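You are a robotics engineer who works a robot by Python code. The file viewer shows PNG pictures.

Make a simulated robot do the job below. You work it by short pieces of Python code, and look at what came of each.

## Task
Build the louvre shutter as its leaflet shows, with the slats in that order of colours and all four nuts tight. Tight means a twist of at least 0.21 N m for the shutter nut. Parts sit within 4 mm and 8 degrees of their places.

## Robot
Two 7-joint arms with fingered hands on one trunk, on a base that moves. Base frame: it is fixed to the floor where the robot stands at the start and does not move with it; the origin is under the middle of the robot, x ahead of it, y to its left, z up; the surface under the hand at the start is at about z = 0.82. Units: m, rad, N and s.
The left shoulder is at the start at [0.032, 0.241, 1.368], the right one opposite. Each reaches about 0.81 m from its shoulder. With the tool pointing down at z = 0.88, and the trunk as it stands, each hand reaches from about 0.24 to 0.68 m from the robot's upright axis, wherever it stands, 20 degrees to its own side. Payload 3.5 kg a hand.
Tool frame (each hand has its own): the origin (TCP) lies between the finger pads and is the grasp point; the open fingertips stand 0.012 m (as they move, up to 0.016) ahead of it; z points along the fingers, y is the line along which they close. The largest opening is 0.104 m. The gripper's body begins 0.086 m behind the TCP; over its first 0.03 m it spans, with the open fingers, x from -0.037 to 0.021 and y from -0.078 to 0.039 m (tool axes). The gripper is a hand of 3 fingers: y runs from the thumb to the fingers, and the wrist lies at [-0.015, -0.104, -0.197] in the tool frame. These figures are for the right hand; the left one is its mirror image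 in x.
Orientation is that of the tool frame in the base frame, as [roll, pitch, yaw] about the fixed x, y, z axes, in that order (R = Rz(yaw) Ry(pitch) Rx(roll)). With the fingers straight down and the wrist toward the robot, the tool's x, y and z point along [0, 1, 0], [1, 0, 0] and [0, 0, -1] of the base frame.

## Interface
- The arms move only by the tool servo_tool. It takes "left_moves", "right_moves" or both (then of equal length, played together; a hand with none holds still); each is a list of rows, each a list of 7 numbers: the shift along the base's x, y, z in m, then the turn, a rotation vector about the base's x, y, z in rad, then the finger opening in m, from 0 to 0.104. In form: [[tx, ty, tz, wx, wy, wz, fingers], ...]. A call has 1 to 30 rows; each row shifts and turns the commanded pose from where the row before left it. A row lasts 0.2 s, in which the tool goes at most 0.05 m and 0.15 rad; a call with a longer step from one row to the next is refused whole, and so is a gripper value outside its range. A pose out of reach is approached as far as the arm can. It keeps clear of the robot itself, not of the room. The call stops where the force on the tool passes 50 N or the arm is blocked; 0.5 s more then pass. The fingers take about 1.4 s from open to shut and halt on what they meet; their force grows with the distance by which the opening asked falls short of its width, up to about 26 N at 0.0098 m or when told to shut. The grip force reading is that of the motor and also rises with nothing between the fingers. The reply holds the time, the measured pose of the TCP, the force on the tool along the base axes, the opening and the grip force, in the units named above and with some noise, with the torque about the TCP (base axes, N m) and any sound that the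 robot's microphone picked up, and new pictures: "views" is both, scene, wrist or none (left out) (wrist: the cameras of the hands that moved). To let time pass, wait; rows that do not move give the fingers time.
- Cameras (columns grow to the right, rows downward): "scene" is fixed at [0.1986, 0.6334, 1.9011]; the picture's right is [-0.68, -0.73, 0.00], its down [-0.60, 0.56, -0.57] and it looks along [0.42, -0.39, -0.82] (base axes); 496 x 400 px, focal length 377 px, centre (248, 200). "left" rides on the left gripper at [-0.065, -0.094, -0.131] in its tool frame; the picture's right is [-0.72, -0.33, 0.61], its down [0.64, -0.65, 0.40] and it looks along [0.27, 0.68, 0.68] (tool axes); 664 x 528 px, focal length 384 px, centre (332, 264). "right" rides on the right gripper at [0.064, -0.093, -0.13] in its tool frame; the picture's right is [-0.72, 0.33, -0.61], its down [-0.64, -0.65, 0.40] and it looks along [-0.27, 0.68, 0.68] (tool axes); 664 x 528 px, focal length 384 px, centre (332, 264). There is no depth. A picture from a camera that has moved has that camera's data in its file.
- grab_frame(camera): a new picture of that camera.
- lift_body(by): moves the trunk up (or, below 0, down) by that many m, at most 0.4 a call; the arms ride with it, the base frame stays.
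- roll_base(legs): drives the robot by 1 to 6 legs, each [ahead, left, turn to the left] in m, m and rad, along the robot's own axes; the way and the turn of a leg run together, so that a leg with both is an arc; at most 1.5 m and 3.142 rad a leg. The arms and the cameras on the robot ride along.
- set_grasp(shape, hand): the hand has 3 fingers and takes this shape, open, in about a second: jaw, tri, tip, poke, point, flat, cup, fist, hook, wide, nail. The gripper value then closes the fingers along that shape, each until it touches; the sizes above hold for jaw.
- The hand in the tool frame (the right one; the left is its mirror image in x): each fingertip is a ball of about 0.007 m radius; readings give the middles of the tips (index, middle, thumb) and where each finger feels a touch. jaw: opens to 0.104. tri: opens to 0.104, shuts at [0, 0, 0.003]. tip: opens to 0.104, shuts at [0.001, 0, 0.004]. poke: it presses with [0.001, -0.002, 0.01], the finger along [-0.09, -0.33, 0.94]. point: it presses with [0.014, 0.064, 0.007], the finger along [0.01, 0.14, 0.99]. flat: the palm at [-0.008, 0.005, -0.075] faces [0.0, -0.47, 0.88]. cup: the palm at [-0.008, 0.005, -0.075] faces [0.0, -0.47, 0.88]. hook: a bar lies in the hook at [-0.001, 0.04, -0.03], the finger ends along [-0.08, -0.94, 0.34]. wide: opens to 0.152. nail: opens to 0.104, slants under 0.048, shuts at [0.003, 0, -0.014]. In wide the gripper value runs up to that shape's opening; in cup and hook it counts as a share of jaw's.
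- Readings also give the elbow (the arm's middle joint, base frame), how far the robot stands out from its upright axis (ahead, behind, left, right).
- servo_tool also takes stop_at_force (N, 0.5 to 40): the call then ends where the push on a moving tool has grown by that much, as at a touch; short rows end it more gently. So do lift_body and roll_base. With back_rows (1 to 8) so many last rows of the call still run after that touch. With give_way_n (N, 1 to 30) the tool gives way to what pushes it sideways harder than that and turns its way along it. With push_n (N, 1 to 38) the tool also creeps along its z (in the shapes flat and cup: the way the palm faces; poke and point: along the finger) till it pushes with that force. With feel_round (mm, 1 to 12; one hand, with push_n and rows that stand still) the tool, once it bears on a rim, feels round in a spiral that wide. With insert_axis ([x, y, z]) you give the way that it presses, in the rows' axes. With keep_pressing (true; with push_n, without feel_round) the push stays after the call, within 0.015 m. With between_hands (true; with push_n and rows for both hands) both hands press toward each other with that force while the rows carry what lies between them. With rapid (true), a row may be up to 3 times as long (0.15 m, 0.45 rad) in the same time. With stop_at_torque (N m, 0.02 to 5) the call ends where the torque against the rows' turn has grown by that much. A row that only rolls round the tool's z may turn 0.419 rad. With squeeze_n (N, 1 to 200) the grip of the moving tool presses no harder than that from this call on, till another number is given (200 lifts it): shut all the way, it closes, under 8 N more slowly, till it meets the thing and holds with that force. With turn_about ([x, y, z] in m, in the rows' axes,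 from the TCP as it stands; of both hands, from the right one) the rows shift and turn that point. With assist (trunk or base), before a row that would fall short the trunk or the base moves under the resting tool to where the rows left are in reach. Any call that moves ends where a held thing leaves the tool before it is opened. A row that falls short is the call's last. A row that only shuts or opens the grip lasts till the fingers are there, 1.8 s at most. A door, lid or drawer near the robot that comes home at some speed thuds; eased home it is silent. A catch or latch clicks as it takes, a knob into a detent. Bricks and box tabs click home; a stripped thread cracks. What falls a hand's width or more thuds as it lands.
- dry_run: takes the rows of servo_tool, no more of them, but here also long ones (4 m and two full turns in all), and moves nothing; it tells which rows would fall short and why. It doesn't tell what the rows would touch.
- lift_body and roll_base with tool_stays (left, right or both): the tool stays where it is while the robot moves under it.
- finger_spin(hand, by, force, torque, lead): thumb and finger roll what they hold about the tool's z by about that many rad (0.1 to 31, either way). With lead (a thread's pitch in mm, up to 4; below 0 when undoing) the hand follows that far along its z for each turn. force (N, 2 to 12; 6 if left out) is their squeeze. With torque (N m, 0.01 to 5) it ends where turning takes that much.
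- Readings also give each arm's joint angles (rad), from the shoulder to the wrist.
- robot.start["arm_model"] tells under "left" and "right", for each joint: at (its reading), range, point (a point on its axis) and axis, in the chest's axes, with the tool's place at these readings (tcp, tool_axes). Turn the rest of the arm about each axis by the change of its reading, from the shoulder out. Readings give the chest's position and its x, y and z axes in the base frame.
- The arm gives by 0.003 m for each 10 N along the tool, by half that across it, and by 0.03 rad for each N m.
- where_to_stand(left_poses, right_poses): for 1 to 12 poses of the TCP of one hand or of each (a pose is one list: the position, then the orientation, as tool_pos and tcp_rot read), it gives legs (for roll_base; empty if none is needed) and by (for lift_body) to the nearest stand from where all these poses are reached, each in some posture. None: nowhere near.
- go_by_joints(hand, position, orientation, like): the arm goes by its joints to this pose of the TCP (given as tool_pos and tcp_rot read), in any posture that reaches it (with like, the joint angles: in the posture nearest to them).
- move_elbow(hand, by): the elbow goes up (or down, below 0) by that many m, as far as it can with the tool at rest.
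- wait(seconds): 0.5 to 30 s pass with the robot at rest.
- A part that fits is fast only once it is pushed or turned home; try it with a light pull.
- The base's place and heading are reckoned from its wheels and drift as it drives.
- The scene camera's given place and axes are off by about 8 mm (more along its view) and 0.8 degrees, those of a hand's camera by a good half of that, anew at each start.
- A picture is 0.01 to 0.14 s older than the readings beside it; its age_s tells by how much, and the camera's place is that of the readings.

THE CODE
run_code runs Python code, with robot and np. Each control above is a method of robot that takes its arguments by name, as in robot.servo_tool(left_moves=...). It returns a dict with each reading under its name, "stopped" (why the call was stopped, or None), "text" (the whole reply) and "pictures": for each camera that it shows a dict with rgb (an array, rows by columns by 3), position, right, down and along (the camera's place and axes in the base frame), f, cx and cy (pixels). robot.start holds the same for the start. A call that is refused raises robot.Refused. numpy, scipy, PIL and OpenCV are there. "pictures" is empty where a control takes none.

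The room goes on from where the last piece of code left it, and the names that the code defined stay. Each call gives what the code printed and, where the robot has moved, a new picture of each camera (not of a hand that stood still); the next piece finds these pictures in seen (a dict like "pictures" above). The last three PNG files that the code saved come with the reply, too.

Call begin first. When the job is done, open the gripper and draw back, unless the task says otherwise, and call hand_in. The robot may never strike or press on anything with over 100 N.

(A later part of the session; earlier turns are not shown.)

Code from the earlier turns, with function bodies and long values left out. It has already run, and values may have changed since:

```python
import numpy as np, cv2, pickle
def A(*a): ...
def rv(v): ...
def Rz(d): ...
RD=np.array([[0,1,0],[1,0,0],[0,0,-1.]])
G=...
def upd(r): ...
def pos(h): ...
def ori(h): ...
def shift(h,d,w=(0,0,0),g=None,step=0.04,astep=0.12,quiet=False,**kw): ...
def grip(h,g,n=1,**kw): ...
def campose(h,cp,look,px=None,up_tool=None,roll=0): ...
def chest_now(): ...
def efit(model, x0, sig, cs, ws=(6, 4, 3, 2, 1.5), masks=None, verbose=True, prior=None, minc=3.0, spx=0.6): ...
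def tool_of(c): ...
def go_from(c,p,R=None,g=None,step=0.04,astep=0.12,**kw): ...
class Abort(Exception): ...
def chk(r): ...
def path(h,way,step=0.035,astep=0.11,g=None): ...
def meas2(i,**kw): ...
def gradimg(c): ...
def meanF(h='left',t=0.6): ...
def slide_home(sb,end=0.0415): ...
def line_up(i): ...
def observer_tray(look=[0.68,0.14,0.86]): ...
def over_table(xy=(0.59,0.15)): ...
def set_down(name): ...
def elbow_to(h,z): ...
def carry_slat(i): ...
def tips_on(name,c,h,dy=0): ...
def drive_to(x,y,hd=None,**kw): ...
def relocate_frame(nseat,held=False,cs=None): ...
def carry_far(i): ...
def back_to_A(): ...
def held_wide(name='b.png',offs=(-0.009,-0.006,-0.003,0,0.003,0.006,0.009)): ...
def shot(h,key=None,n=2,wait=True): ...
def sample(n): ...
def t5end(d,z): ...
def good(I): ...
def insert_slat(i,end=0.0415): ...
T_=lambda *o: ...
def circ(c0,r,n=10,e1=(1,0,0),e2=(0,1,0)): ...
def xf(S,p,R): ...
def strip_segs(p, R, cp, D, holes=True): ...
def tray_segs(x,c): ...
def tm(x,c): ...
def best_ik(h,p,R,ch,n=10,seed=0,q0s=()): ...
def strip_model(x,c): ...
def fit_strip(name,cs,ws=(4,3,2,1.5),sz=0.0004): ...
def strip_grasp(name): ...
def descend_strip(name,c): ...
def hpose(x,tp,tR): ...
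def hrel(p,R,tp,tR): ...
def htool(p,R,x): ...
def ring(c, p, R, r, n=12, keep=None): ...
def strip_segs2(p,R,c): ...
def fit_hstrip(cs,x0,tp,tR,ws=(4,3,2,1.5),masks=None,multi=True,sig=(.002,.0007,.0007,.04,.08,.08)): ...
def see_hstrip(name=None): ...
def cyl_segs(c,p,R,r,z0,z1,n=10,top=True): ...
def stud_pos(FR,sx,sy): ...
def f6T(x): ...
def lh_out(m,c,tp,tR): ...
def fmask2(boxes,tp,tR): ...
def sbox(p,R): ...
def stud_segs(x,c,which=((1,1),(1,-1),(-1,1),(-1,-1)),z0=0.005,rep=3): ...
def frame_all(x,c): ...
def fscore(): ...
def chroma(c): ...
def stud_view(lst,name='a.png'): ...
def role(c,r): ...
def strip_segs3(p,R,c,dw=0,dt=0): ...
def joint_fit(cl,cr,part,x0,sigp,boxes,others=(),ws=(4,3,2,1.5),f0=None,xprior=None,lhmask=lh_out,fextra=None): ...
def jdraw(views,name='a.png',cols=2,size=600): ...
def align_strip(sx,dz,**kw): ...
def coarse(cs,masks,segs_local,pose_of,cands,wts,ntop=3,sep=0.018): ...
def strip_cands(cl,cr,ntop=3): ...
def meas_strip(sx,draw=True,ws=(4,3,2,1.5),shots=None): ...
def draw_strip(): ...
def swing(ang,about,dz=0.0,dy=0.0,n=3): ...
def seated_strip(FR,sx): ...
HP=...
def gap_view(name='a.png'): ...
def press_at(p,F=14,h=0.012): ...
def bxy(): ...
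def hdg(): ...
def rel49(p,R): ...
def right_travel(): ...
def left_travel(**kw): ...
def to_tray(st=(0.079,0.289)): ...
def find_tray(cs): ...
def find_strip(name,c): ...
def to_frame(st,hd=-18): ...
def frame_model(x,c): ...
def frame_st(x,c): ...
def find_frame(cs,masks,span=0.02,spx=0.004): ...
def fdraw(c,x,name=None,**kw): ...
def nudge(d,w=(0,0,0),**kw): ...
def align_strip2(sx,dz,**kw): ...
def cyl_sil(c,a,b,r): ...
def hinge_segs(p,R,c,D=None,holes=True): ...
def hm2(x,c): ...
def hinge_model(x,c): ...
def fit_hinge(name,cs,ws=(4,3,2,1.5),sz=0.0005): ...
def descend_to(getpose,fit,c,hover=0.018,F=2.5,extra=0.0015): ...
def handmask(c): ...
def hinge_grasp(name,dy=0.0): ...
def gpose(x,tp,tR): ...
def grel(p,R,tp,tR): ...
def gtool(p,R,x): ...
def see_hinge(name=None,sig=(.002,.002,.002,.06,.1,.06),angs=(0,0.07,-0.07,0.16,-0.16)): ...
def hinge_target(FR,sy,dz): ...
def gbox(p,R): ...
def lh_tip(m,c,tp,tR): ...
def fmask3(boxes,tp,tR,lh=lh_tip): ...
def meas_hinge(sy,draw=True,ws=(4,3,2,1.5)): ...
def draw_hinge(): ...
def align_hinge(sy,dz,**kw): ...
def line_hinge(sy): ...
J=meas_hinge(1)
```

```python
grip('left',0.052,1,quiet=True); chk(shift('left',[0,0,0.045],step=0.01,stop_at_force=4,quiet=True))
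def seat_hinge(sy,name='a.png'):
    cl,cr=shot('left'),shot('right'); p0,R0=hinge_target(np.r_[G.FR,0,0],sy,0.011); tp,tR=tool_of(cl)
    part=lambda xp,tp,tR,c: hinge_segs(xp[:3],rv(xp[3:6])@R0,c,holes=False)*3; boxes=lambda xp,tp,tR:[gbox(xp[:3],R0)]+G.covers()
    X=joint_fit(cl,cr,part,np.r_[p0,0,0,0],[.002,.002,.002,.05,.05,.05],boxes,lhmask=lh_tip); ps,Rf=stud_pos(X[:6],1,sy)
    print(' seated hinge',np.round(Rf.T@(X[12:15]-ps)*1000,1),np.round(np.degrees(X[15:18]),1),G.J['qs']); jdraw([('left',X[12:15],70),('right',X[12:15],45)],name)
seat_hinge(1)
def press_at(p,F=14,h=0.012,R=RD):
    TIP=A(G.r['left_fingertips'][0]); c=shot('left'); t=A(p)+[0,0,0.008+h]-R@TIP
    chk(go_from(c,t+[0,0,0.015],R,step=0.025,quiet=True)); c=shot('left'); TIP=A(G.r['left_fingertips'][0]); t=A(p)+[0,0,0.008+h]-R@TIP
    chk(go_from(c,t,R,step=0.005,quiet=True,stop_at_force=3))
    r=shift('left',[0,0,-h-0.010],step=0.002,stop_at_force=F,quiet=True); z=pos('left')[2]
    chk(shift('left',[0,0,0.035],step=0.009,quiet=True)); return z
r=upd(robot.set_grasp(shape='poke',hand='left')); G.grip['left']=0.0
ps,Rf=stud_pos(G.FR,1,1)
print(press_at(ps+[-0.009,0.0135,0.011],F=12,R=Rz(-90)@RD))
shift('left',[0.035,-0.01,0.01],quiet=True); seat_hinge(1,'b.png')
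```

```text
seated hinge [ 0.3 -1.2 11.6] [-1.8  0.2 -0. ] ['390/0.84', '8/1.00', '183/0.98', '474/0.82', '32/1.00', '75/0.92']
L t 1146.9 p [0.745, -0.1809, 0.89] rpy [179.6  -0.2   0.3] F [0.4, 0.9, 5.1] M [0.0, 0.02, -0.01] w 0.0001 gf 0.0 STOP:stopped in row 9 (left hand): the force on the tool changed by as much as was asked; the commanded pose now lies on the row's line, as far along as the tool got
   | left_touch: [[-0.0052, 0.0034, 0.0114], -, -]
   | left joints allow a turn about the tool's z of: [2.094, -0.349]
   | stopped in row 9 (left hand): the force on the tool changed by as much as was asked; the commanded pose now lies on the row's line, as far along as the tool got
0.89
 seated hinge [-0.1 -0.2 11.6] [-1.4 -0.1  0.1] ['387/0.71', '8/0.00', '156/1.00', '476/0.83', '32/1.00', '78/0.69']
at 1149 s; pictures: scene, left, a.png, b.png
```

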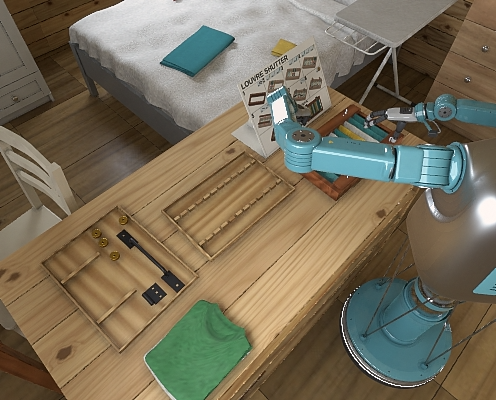

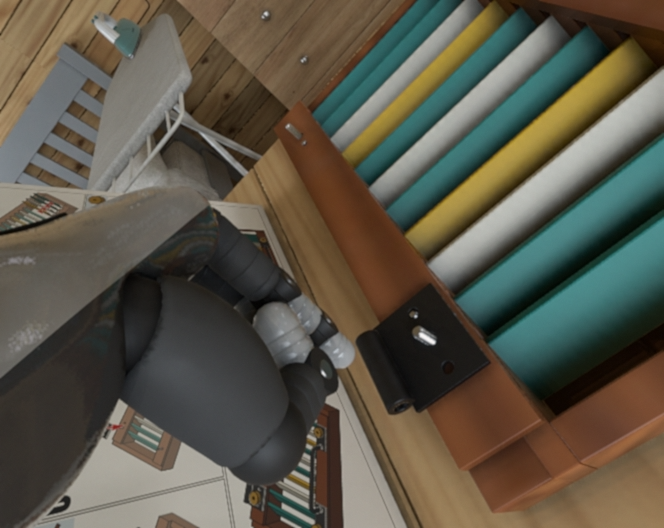

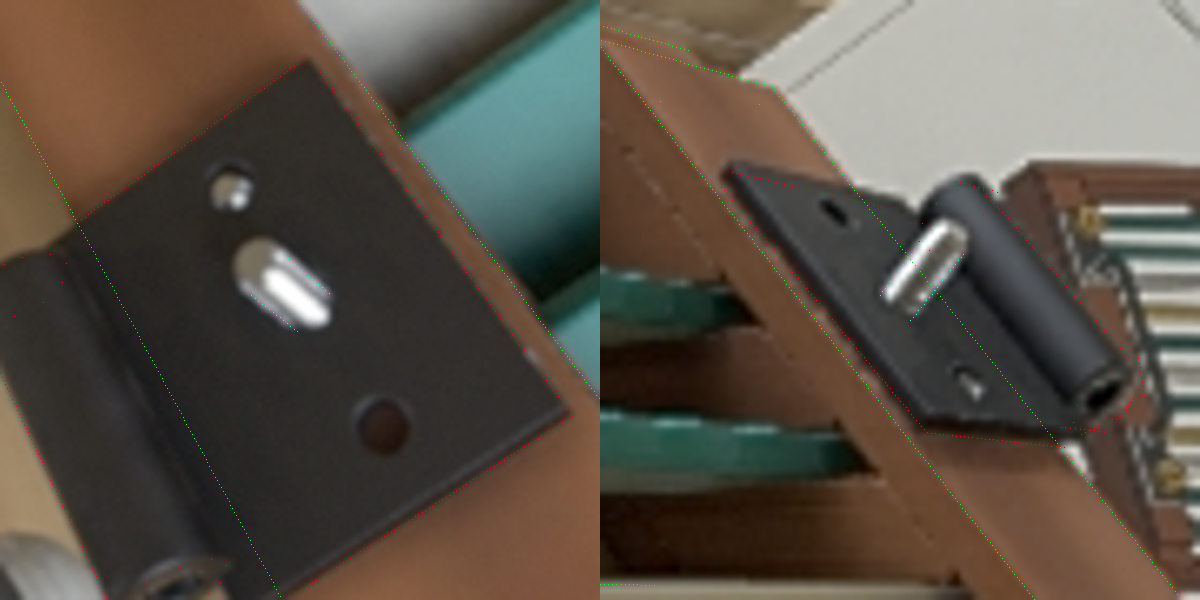

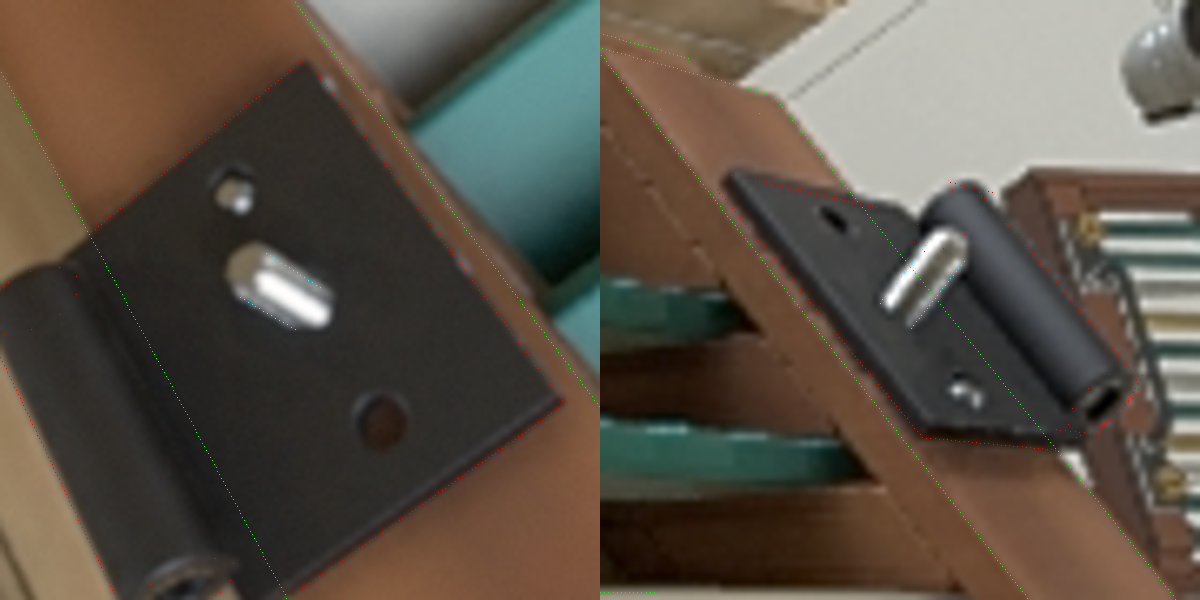

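```python
path('left',[(A(0.76,-0.17,0.97),Rz(-85)@RD),([0.72,-0.10,0.98],Rz(-45)@RD)])
r=upd(robot.set_grasp(shape='tip',hand='left')); G.grip['left']=0.104; grip('left',0.052,1,quiet=True)
to_tray((0.075,0.289))
src='''
def find_hinge(name,c):
    best=None
    for dx in (-0.008,-0.003,0.003,0.008):
        for dy in (-0.008,-0.003,0.003,0.008):
            x=efit(hinge_model,G.hinges[name]+A(dx,dy,0,0),[.006,.006,.05,.0005],[c],ws=(7,4,2.5,1.5),verbose=False); s=fscore()
            if best is None or s[0]>best[0][0]: best=(s,x)
    print(' hinge',best[1],best[0],'shift',np.round((best[1]-G.hinges[name])*1000,1)); G.hinges[name]=best[1]
    if best[0][1]<0.75: raise Abort('hinge not found')
'''
open('lib45.py','w').write(src); exec(src)
p,R=hinge_grasp('h1'); path('left',[(p+[0,0,0.065],R)],step=0.025); print(G.r['left_joint angles'],G.r['left_elbow'])
c=shot('left'); find_hinge('h1',c)
c=descend_to(lambda:hinge_grasp('h1'),lambda c:fit_hinge('h1',[c]),c)
```

```text
base [0.0728, 0.2878, -0.863] chest [0.0978, 0.2605, 1.2301] lean 6.3 travel [-0.324, 0.43] out [0.545, 0.24, 0.641, 0.362]
[1.068, 2.175, -1.805, 2.014, 0.532, -0.443, 1.595] [0.4102, 0.6702, 1.3088]
 hinge [0.6832 0.5388 0.0472 0.8305] (np.float64(85.38075873032133), np.float64(0.967032967032967), 91) shift [-1.8  4.1  6.3 -0.2]
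 hinge h1 [0.6832 0.5388 0.0473 0.8304] moved [ 0.   0.   0.1 -0.1] q 0.97 n 91
 hinge h1 [0.6838 0.5386 0.0463 0.8299] moved [ 0.6 -0.2 -1.1 -0.5] q 0.96 n 94
 hover err [0.3 1.2 1.5] [-0.2  0.1 -0. ]
 hinge h1 [0.6829 0.5382 0.0457 0.8306] moved [-0.9 -0.4 -0.6  0.7] q 0.95 n 95
 astride err [ 0.2 -0.4  1.5] [-0.2  0.1 -0. ] [-0.19, 0.31, -0.16] []
at 1168 s; pictures: scene, right, left
```

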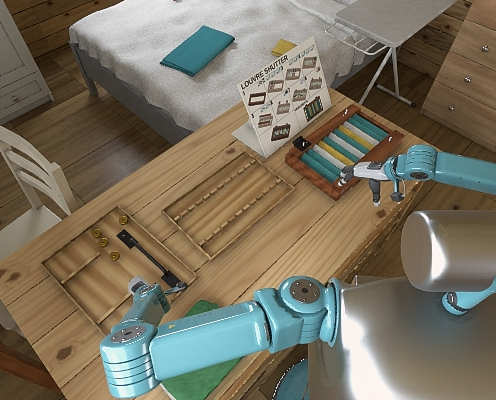

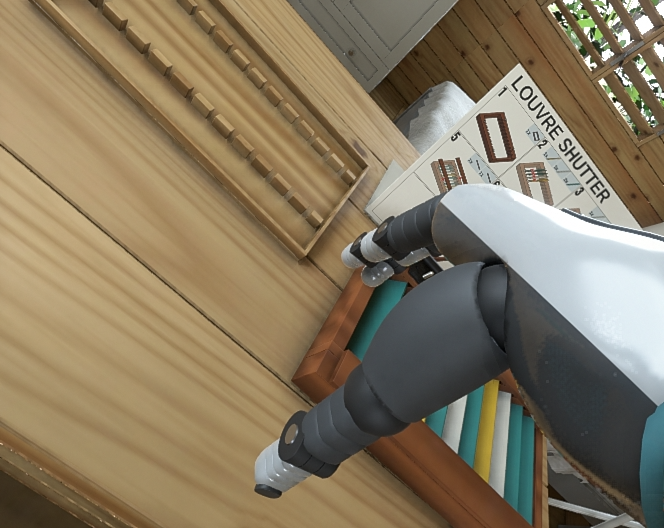

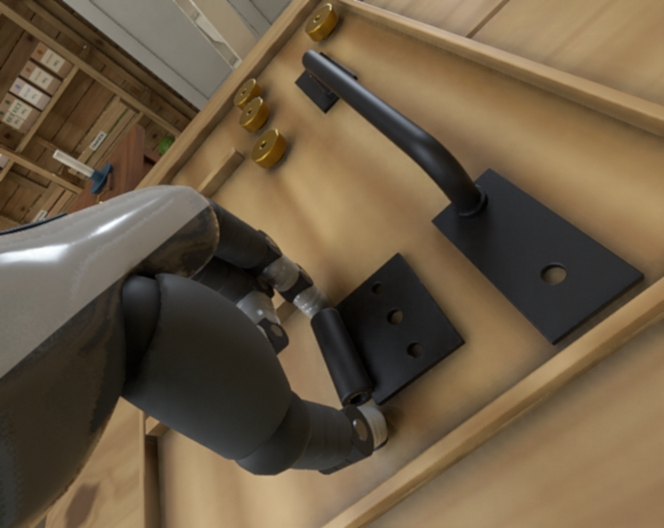

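```python
s=G.hinges['h1']; G.xg=grel(s[[0,1,3]],rv([0,0,s[2]]),*tool_of(c))
grip('left',0.0,1,squeeze_n=20,quiet=True); meanF(t=1.0); see_hinge()
chk(shift('left',[0,0,0.016],step=0.002,stop_at_force=5,quiet=True))
for k in range(3): see_hinge('b.png')
```

```text
1171.1 held [-30.3  -0.7   7.4] [ 0.6  1.5 -0.4] s 79 q 0.90 n 89 z 0.8312 up [ 0.007 -0.028  1.   ] gf 20.0 Fz -0.06 ['left_touch: [[0.0003, 0.0216, 0.0017], -, [0.0003, -0.0228, 0.0006]]']
1173.8 held [-29.6  -0.4  10. ] [ 0.5  5.6 -0.3] s 83 q 0.97 n 90 z 0.8442 up [ 0.011 -0.101  0.995] gf 19.8 Fz -0.9 ['left_touch: [[-0.0007, 0.0224, 0.0022], -, [-0.0003, -0.0232, 0.0021]]']
1174.3 held [-29.6  -0.4  10.1] [ 0.4  5.7 -0.3] s 83 q 0.97 n 90 z 0.8441 up [ 0.011 -0.102  0.995] gf 20.1 Fz -1.39 ['left_touch: [[-0.0003, 0.0219, 0.0023], -, [0.0, -0.0235, 0.0009]]']
1174.8 held [-29.6  -0.4  10.1] [ 0.4  5.7 -0.3] s 83 q 0.97 n 91 z 0.8441 up [ 0.011 -0.103  0.995] gf 19.9 Fz -1.02 ['left_touch: [[0.0002, 0.0219, 0.0019], -, [0.0001, -0.0226, 0.0013]]']
at 1175 s; pictures: scene, left, b.png
```

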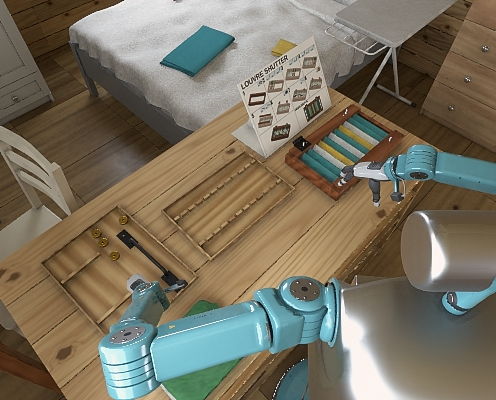

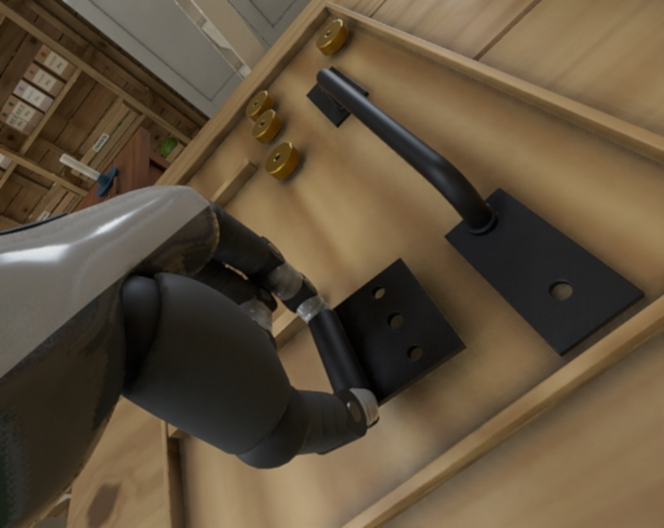

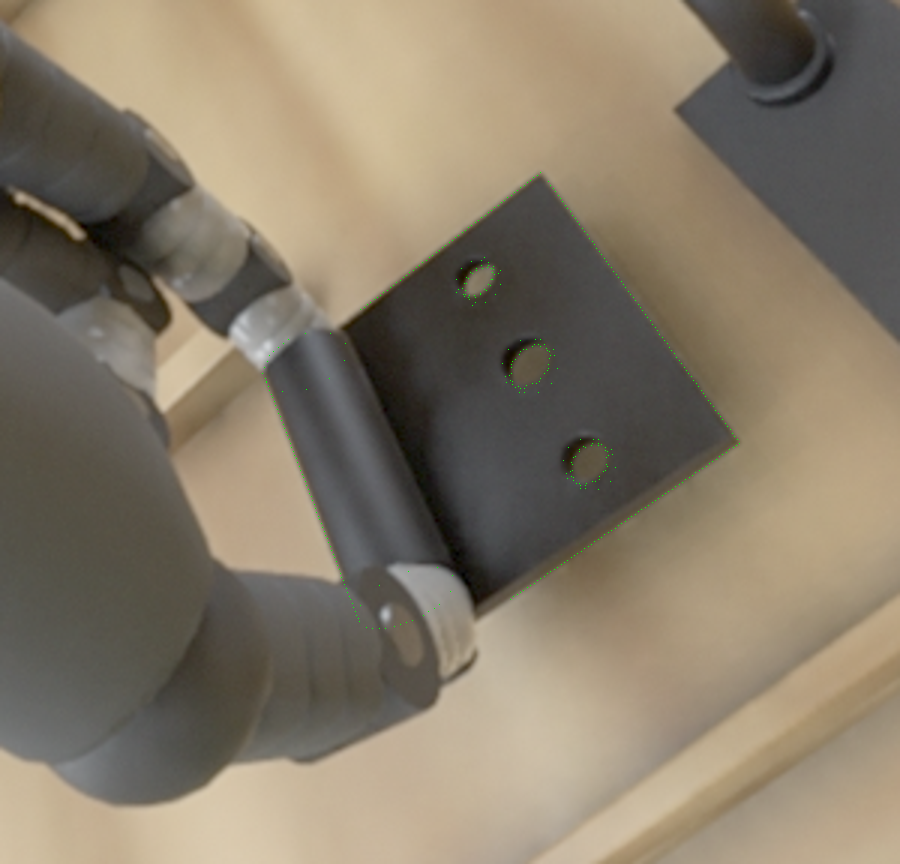

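```python
G.xg0=G.xg.copy()
chk(shift('left',[0,0,0.04],step=0.008,quiet=True))
path('left',[(pos('left')+[0,0,0.07],ori('left')),([0.71,0.48,0.97],RD)],step=0.018,astep=0.05)
drive_to(0.088,-0.44)
see_hinge(); G.xg0=G.xg.copy()
pt,Rt=gtool(*hinge_target(G.FR,-1,0.075),G.xg)
path('left',[([0.72,-0.35,0.97],Rz(-45)@RD),(pt,Rt)],step=0.018,astep=0.06)
print(G.r['left_joint angles'],G.r['left_elbow'])
pr,Rr=campose('right',[0.43,-0.66,1.02],[0.749,-0.453,0.885],px=(270,190)); o=best_ik('right',pr,Rr,chest_now(),n=0,q0s=[G.r['right_joint angles']]); print(pr,(HP@Rr.T+pr)[:,2].min(),o[:1])
path('right',[(pr+[0,0,0.02],Rr),(pr,Rr)],step=0.03)
G.covers=lambda: [gbox(*hinge_target(G.FR,1,0.011))]; G.studz[(1,1)]=0.013
cl=shot('left'); cr=shot('right'); tp,tR=tool_of(cl)
fr=find_frame([cl,cr],fmask3([gbox(*gpose(G.xg,tp,tR))]+G.covers(),tp,tR),span=0.015); G.FR=np.r_[fr[:3],0.8663]
fdraw(cr,fr,'b.png',box=(0,0,460,420),scale=2.5)
J=meas_hinge(-1)
```

```text
base [0.1066, -0.4244, -0.841] chest [0.1367, -0.4491, 1.2293] lean 6.2 travel [-0.324, 0.43] out [0.545, 0.24, 0.655, 0.361]
1183.0 held [-28.2  -0.3  11.4] [ 0.5  8.9 -0.1] s 78 q 0.93 n 87 z 0.9565 up [ 0.004 -0.155  0.988] gf 20.1 Fz -0.76 ['left_touch: [[0.0016, 0.0216, 0.0016], -, [0.0007, -0.0218, 0.0003]]']
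[-0.88, 2.354, -0.222, 1.255, 0.592, 0.92, 1.262] [0.6188, -0.3013, 1.3221]
[ 0.5807 -0.6346  0.9386] 0.8996668563227579 [(np.float64(0.37362112274505865), array([ 1.1342, -0.0278, -1.278 ,  1.1785,  1.4444, -0.6474, -0.5887]), array([ 0.1708, -0.7963,  1.0834]))]
 frame [ 0.6478 -0.3222 -0.001   0.8659] score 354 q 0.87 n 437 shift [ 2.2  0.4  7.3 -0.4]
 hole-stud [-3.9 -0.9 42.7] rot [ 0.4 -1.9 -0.9] | held [-27.7  -0.6  12. ] [ 0.8 10.4  0.4] 62/0.71 0/0.00 180/0.98 336/0.95 32/0.50 60/1.00 fr [ 0.6483 -0.322  -0.0003  0.8662] cam [-0.7 -0.5 -0.2] F [-0.24, -0.06, -1.14] 20.4
at 1192 s; pictures: scene, right, left, b.png, a.png
```

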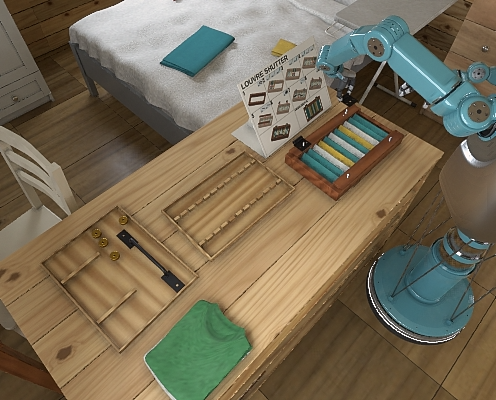

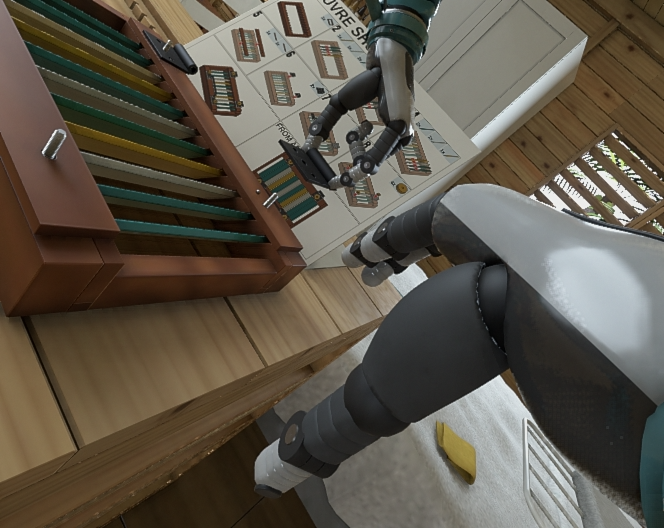

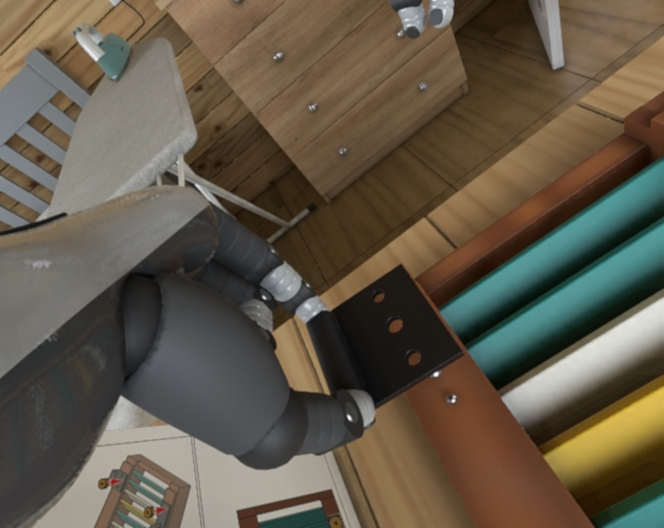

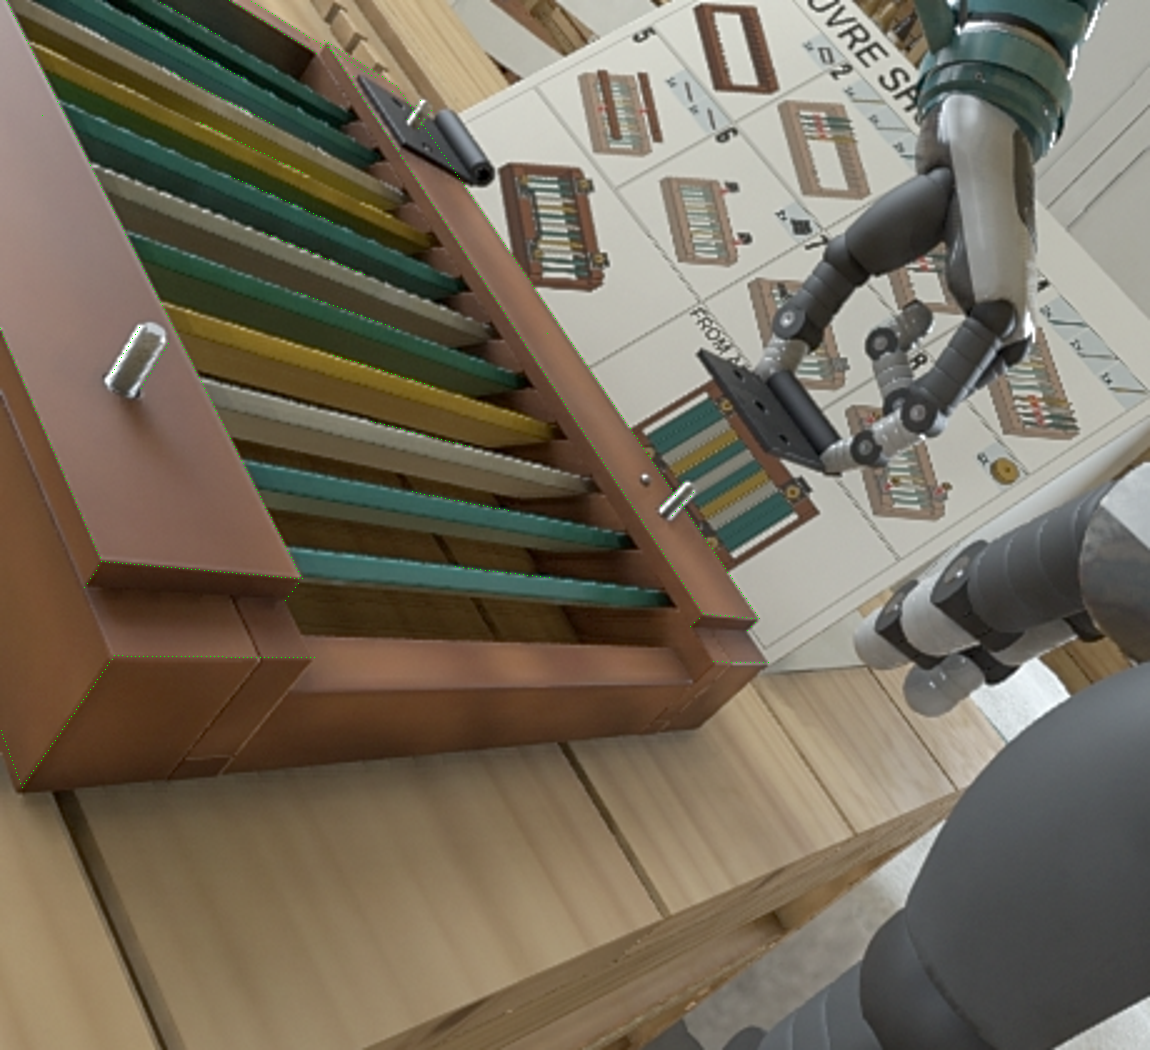

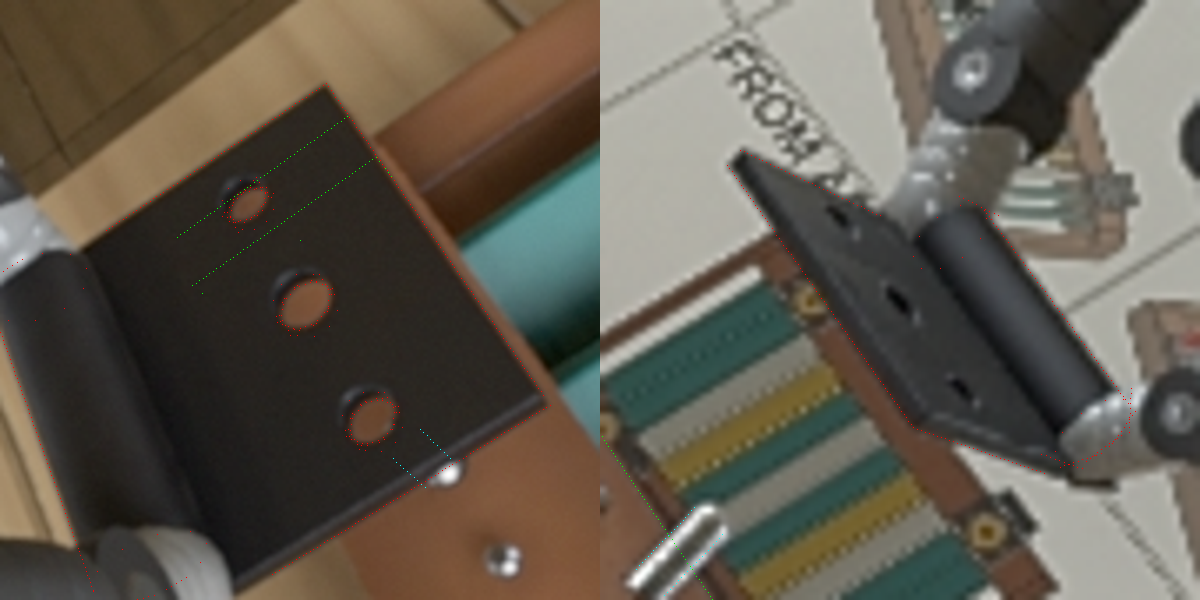

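```python
import inspect
import subprocess
print(subprocess.run("grep -n -A14 'def meas_hinge\\|def line_hinge\\|def align_hinge\\|def hinge_target\\|def gbox' /workdir/runs/start0/lib4*.py | tail -90 | cut -c1-330",shell=True,capture_output=True,text=True).stdout)
```

```text
/workdir/runs/start0/lib42.py:2:def hinge_target(FR,sy,dz):
/workdir/runs/start0/lib42.py-3-    p,R=stud_pos(FR,1,sy); return p+R@A(0,0,dz),R@Rz(-90)
--
/workdir/runs/start0/lib43.py:2:def gbox(p,R): return [p+R@A(a,b,z) for a in (-0.028,0.028) for b,z in ((-0.019,0),(-0.019,-0.003),(0.038,-0.003),(0.038,0.011),(0.022,0.011))]
/workdir/runs/start0/lib43.py-3-def lh_tip(m,c,tp,tR):
/workdir/runs/start0/lib43.py-4-    if c['hand']=='right':
/workdir/runs/start0/lib43.py-5-        for pts in ([(0,-0.029,0.003),(0,-0.042,-0.015),(0,-0.045,-0.05),(0,-0.04,-0.09)],[(0,0.029,0.003),(0,0.04,-0.012),(0,0.045,-0.04),(0,0.03,-0.08)],[(0.012,0,-0.045),(0.012,0.015,-0.03),(0.012,0.03,-0.06)]):
/workdir/runs/start0/lib43.py-6-            for a,b in zip(pts[:-1],pts[1:]):
/workdir/runs/start0/lib43.py-7-                wa,wb=tp+tR@A(a),tp+tR@A(b); cv2.line(m,tuple(np.int32(proj(c,wa))),tuple(np.int32(proj(c,wb))),0,int(2*384*0.0105/((wa-c['position'])@c['along'])))
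/workdir/runs/start0/lib43.py-8-        paint_out(m,c,[tp+tR@A(a,b,z) for a in(-.03,.04) for b,z in ((-.06,-.05),(.05,-.05),(.04,-.12),(-.1,-.2))])
/workdir/runs/start0/lib43.py-9-    return m
/workdir/runs/start0/lib43.py-10-def fmask3(boxes,tp,tR,lh=lh_tip):
/workdir/runs/start0/lib43.py-11-    def f(x,c):
/workdir/runs/start0/lib43.py-12-        m=handmask(c)
/workdir/runs/start0/lib43.py-13-        for b in boxes: paint_out(m,c,b,3)
/workdir/runs/start0/lib43.py-14-        return lh(m,c,tp,tR)
/workdir/runs/start0/lib43.py-15-    return f
--
/workdir/runs/start0/lib44.py:2:def meas_hinge(sy,draw=True,ws=(4,3,2,1.5)):
/workdir/runs/start0/lib44.py-3-    cl,cr=shot('left'),shot('right'); G.cl,G.cr=cl,cr; tp,tR=tool_of(cl); best=None
/workdir/runs/start0/lib44.py-4-    part=lambda xp,tp,tR,c: hinge_segs(*gpose(xp,tp,tR),c,holes=c['hand']=='left')*(2 if c['hand']=='left' else 3); boxes=lambda xp,tp,tR:[gbox(*gpose(xp,tp,tR))]+G.covers()
/workdir/runs/start0/lib44.py-5-    p0,R0=gpose(G.xg,tp,tR); B=p0+R0@A(0,HD[7],HD[8])
/workdir/runs/start0/lib44.py-6-    for a in (0,0.06,-0.06,-0.14):
/workdir/runs/start0/lib44.py-7-        Q=rv(R0[:,0]*a); x0=grel(B+Q@(p0-B),Q@R0,tp,tR)
/workdir/runs/start0/lib44.py-8-        joint_fit(cl,cr,part,x0,[.002,.002,.002,.04,.08,.04],boxes,ws=ws,lhmask=lh_tip)
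/workdir/runs/start0/lib44.py-9-        if best is None or G.J['score']>best['score']+3: best=G.J
/workdir/runs/start0/lib44.py-10-        if float(best['qs'][2].split('/')[1])>0.85 and float(best['qs'][5].split('/')[1])>0.75: break
/workdir/runs/start0/lib44.py-11-    G.J=J=best; X=J['X']; G.xg=X[12:18]; p,R=gpose(G.xg,tp,tR); ps,Rf=stud_pos(X[:6],1,sy)
/workdir/runs/start0/lib44.py-12-    J['d']=Rf.T@(p-R[:,2]*HD[3]-ps)-[0,0,STUD[3]]; J['e']=Rot.from_matrix(Rf.T@R@Rz(90)).as_rotvec(); J['p'],J['Rp']=p,R
/workdir/runs/start0/lib44.py-13-    print(' hole-stud',np.round(J['d']*1000,1),'rot',np.round(np.degrees(J['e']),1),'| held',np.round(G.xg[:3]*1000,1),np.round(np.degrees(G.xg[3:]),1),' '.join(J['qs']),'fr',X[:4],'cam',np.round(X[6:9]*1000,1),'F',G.r['left_mean force'],G.r['left_finger_force'])
/workdir/runs/start0/lib44.py-14-    if draw: draw_hinge()
/workdir/runs/start0/lib44.py-15-    return J
/workdir/runs/start0/lib44.py-16-def draw_hinge(): jdraw([('left',G.J['p'],85),('right',G.J['p'],45)])
/workdir/runs/start0/lib44.py:17:def align_hinge(sy,dz,**kw):
/workdir/runs/start0/lib44.py-18-    J=G.J; tp,tR=gtool(*hinge_target(J['X'][:6],sy,STUD[3]+HD[3]+dz),G.xg)
/workdir/runs/start0/lib44.py-19-    return nudge(tp-J['tp'],Rot.from_matrix(tR@J['tR'].T).as_rotvec(),**kw)
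/workdir/runs/start0/lib44.py:20:def line_hinge(sy):
/workdir/runs/start0/lib44.py-21-    J=meas_hinge(sy,draw=False); chk(align_hinge(sy,0.012)); J=meas_hinge(sy,draw=False)
/workdir/runs/start0/lib44.py-22-    for k in range(5):
/workdir/runs/start0/lib44.py-23-        chk(align_hinge(sy,0.003)); J=meas_hinge(sy,draw=False)
/workdir/runs/start0/lib44.py-24-        if np.abs(J['d'][:2]).max()<0.0005 and np.abs(J['e']).max()<0.02: break
/workdir/runs/start0/lib44.py-25-    draw_hinge()
at 1192 s; pictures: none, as the robot has not moved
```

```python
line_hinge(-1)
```

```text
hole-stud [-3.6 -1.  42.6] rot [ 0.4 -1.9 -0.9] | held [-27.7  -0.6  12. ] [ 0.8 10.4  0.4] 62/0.81 0/0.00 180/0.98 343/0.92 32/0.50 60/0.90 fr [ 0.6479 -0.322  -0.0005  0.8663] cam [-0.3 -0.3 -0.4] F [0.21, -0.17, -1.05] 20.1
 hole-stud [-0.7  2.4 13.9] rot [-0.5 -2.3  0.1] | held [-27.8  -0.5  13. ] [ 0.4 13.   0.1] 52/0.85 0/0.00 182/0.81 343/0.92 32/0.50 57/0.95 fr [ 0.647  -0.3238 -0.0011  0.8658] cam [0.  0.6 0.5] F [0.08, -0.21, -1.27] 19.8
 hole-stud [-0.1  1.5  3. ] rot [-0.3  2.4  0.2] | held [-27.9  -1.   12.4] [ 0.  10.5  0.1] 90/0.53 0/0.00 176/0.95 342/0.92 28/0.43 60/0.75 fr [ 0.6468 -0.3227 -0.0029  0.8668] cam [ 0.6 -0.3 -0.6] F [0.37, -0.46, -1.26] 19.8
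 hole-stud [0.2 0.5 2.5] rot [0.3 0.8 0.5] | held [-27.9  -1.1  12.2] [ 0.2 10.3  0.2] 84/0.58 0/0.00 182/0.92 342/0.93 32/0.38 57/0.95 fr [ 0.6481 -0.3221 -0.0087  0.8671] cam [-0.  -0.4 -1.2] F [-0.36, 0.26, -0.93] 20.2
at 1199 s; pictures: scene, left, a.png
```

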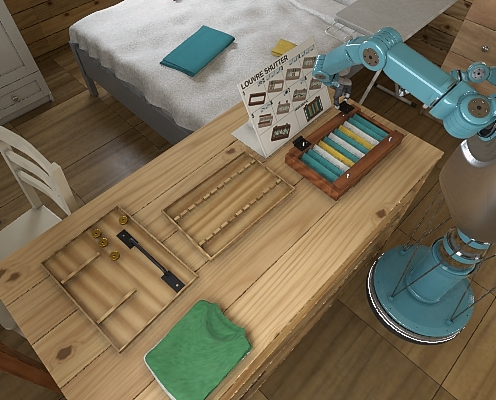

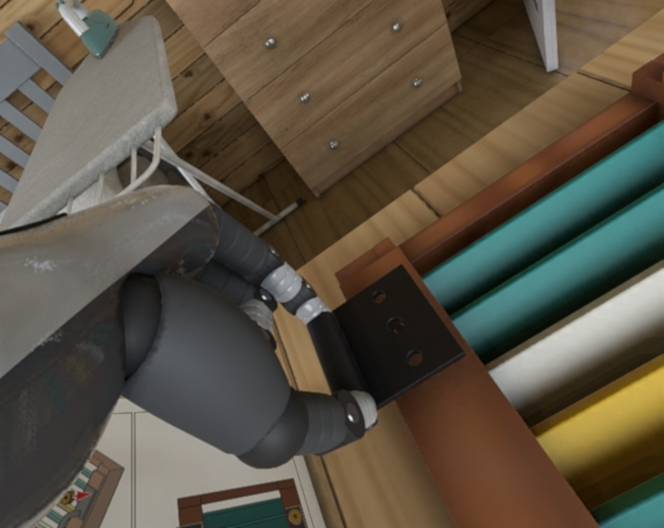

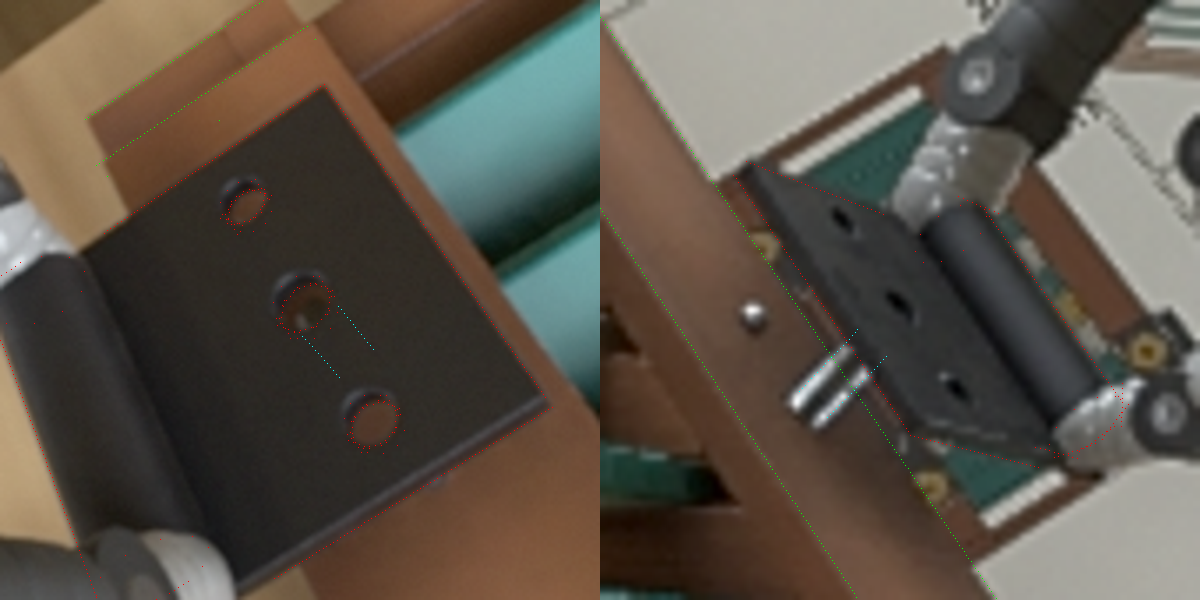

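```python
r=shift('left',[0,0,-0.010],step=0.0015,stop_at_force=2.5); J=meas_hinge(-1)
```

```text
L t 1200.7 p [0.7816, -0.4544, 0.8946] rpy [179.8  10.8   0.1] F [0.4, 0.1, -0.9] M [-0.03, -0.05, 0.03] w 0.0343 gf 20.4 
   | left_touch: [[0.0011, 0.0216, 0.0032], -, [0.0015, -0.0226, 0.0008]]
   | left joints allow a turn about the tool's z of: [0.0, -2.618]
 hole-stud [ 1.1 -1.  -7.9] rot [0.  1.5 0.5] | held [-28.2  -1.   11.8] [0.1 9.3 0. ] 93/0.59 0/0.00 172/0.93 331/0.89 24/0.50 60/0.80 fr [ 0.6476 -0.3223 -0.0065  0.8667] cam [ 0.1 -0.5 -0.5] F [-0.08, -0.11, -0.78] 20.1
at 1201 s; pictures: scene, left, a.png
```

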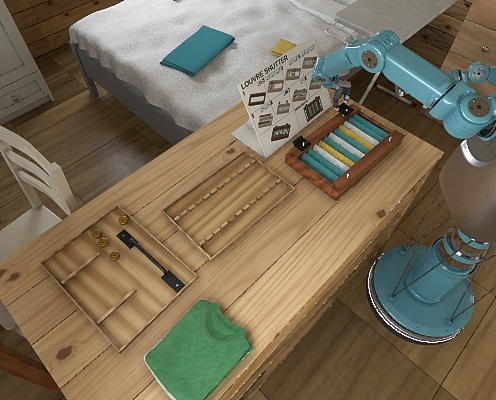

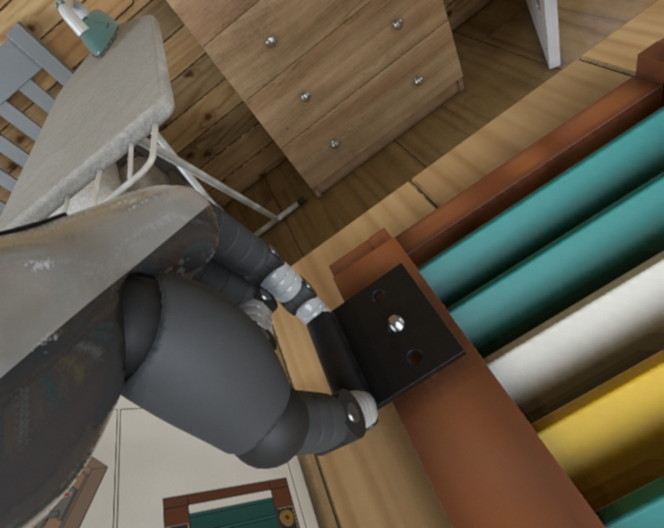

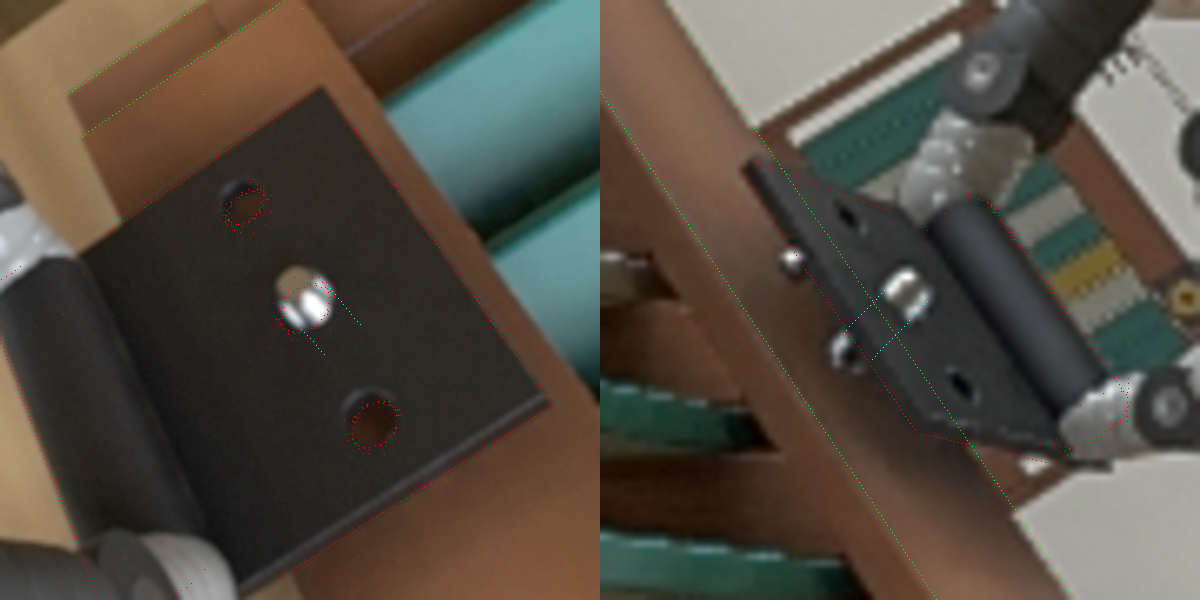

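```python
r=shift('left',[0,0,-0.006],step=0.001,stop_at_force=2.5); J=meas_hinge(-1)
```

```text
L t 1202.9 p [0.7808, -0.4541, 0.8891] rpy [179.8  10.8   0.1] F [0.3, 0.1, -0.9] M [-0.02, -0.02, -0.01] w 0.0339 gf 20.3 
   | left_touch: [[0.0008, 0.0216, 0.003], -, [0.0002, -0.0227, 0.0008]]
   | left joints allow a turn about the tool's z of: [0.0, -2.618]
 hole-stud [  0.3  -0.3 -13.4] rot [-0.2  1.5  0.6] | held [-28.2  -0.9  11.9] [-0.1  9.3 -0.1] 97/0.63 0/0.00 174/0.87 328/0.91 24/0.50 60/0.75 fr [ 0.6472 -0.3225 -0.0067  0.8666] cam [ 0.4 -0.4 -0.3] F [-0.18, -0.26, -1.19] 20.3
at 1203 s; pictures: scene, left, a.png
```

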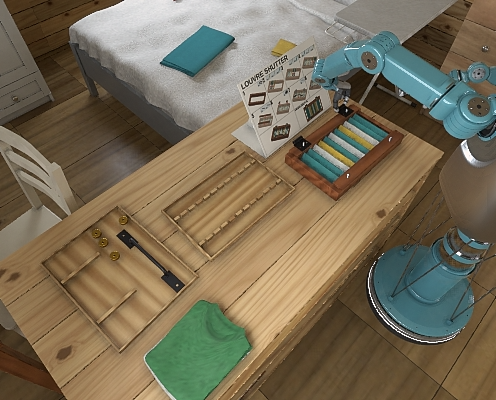

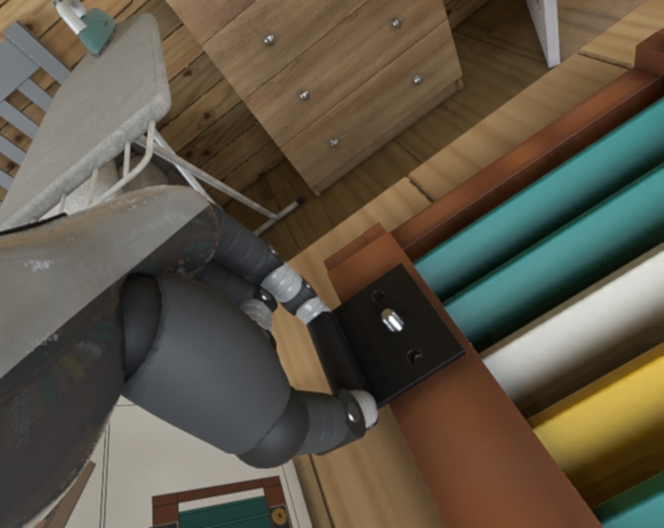

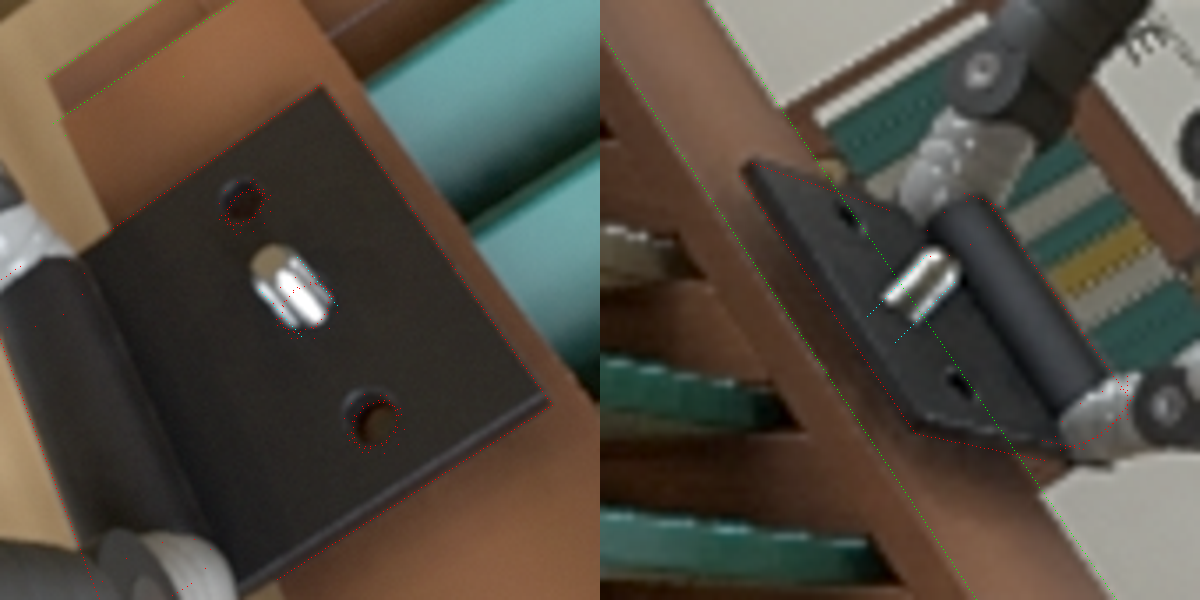

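```python
r=shift('left',[0,0,-0.006],step=0.001,stop_at_force=3); J=meas_hinge(-1)
```

```text
L t 1205.4 p [0.7814, -0.4528, 0.8845] rpy [179.7  10.8   0.1] F [0.1, -0.4, -0.2] M [-0.06, 0.01, 0.04] w 0.0342 gf 19.9 STOP:stopped in row 6 (left hand): the force on the tool changed by as much as was asked; the commanded pose now lies on the row's line, as far along as the tool got
   | left_touch: [[0.0003, 0.0223, 0.0032], -, [0.0018, -0.023, 0.001]]
   | left joints allow a turn about the tool's z of: [0.0, -2.618]
   | stopped in row 6 (left hand): the force on the tool changed by as much as was asked; the commanded pose now lies on the row's line, as far along as the tool got
 hole-stud [ -1.4   2.2 -13.7] rot [-1.   6.1 -0.7] | held [-28.1  -0.7  10.2] [-0.6  4.7  1. ] 100/0.94 0/0.00 170/0.87 330/0.92 24/0.50 63/0.95 fr [ 0.6487 -0.324  -0.0011  0.8653] cam [-1.1  1.6  0.6] F [0.29, -0.69, 0.46] 20.5
at 1206 s; pictures: scene, left, a.png
```

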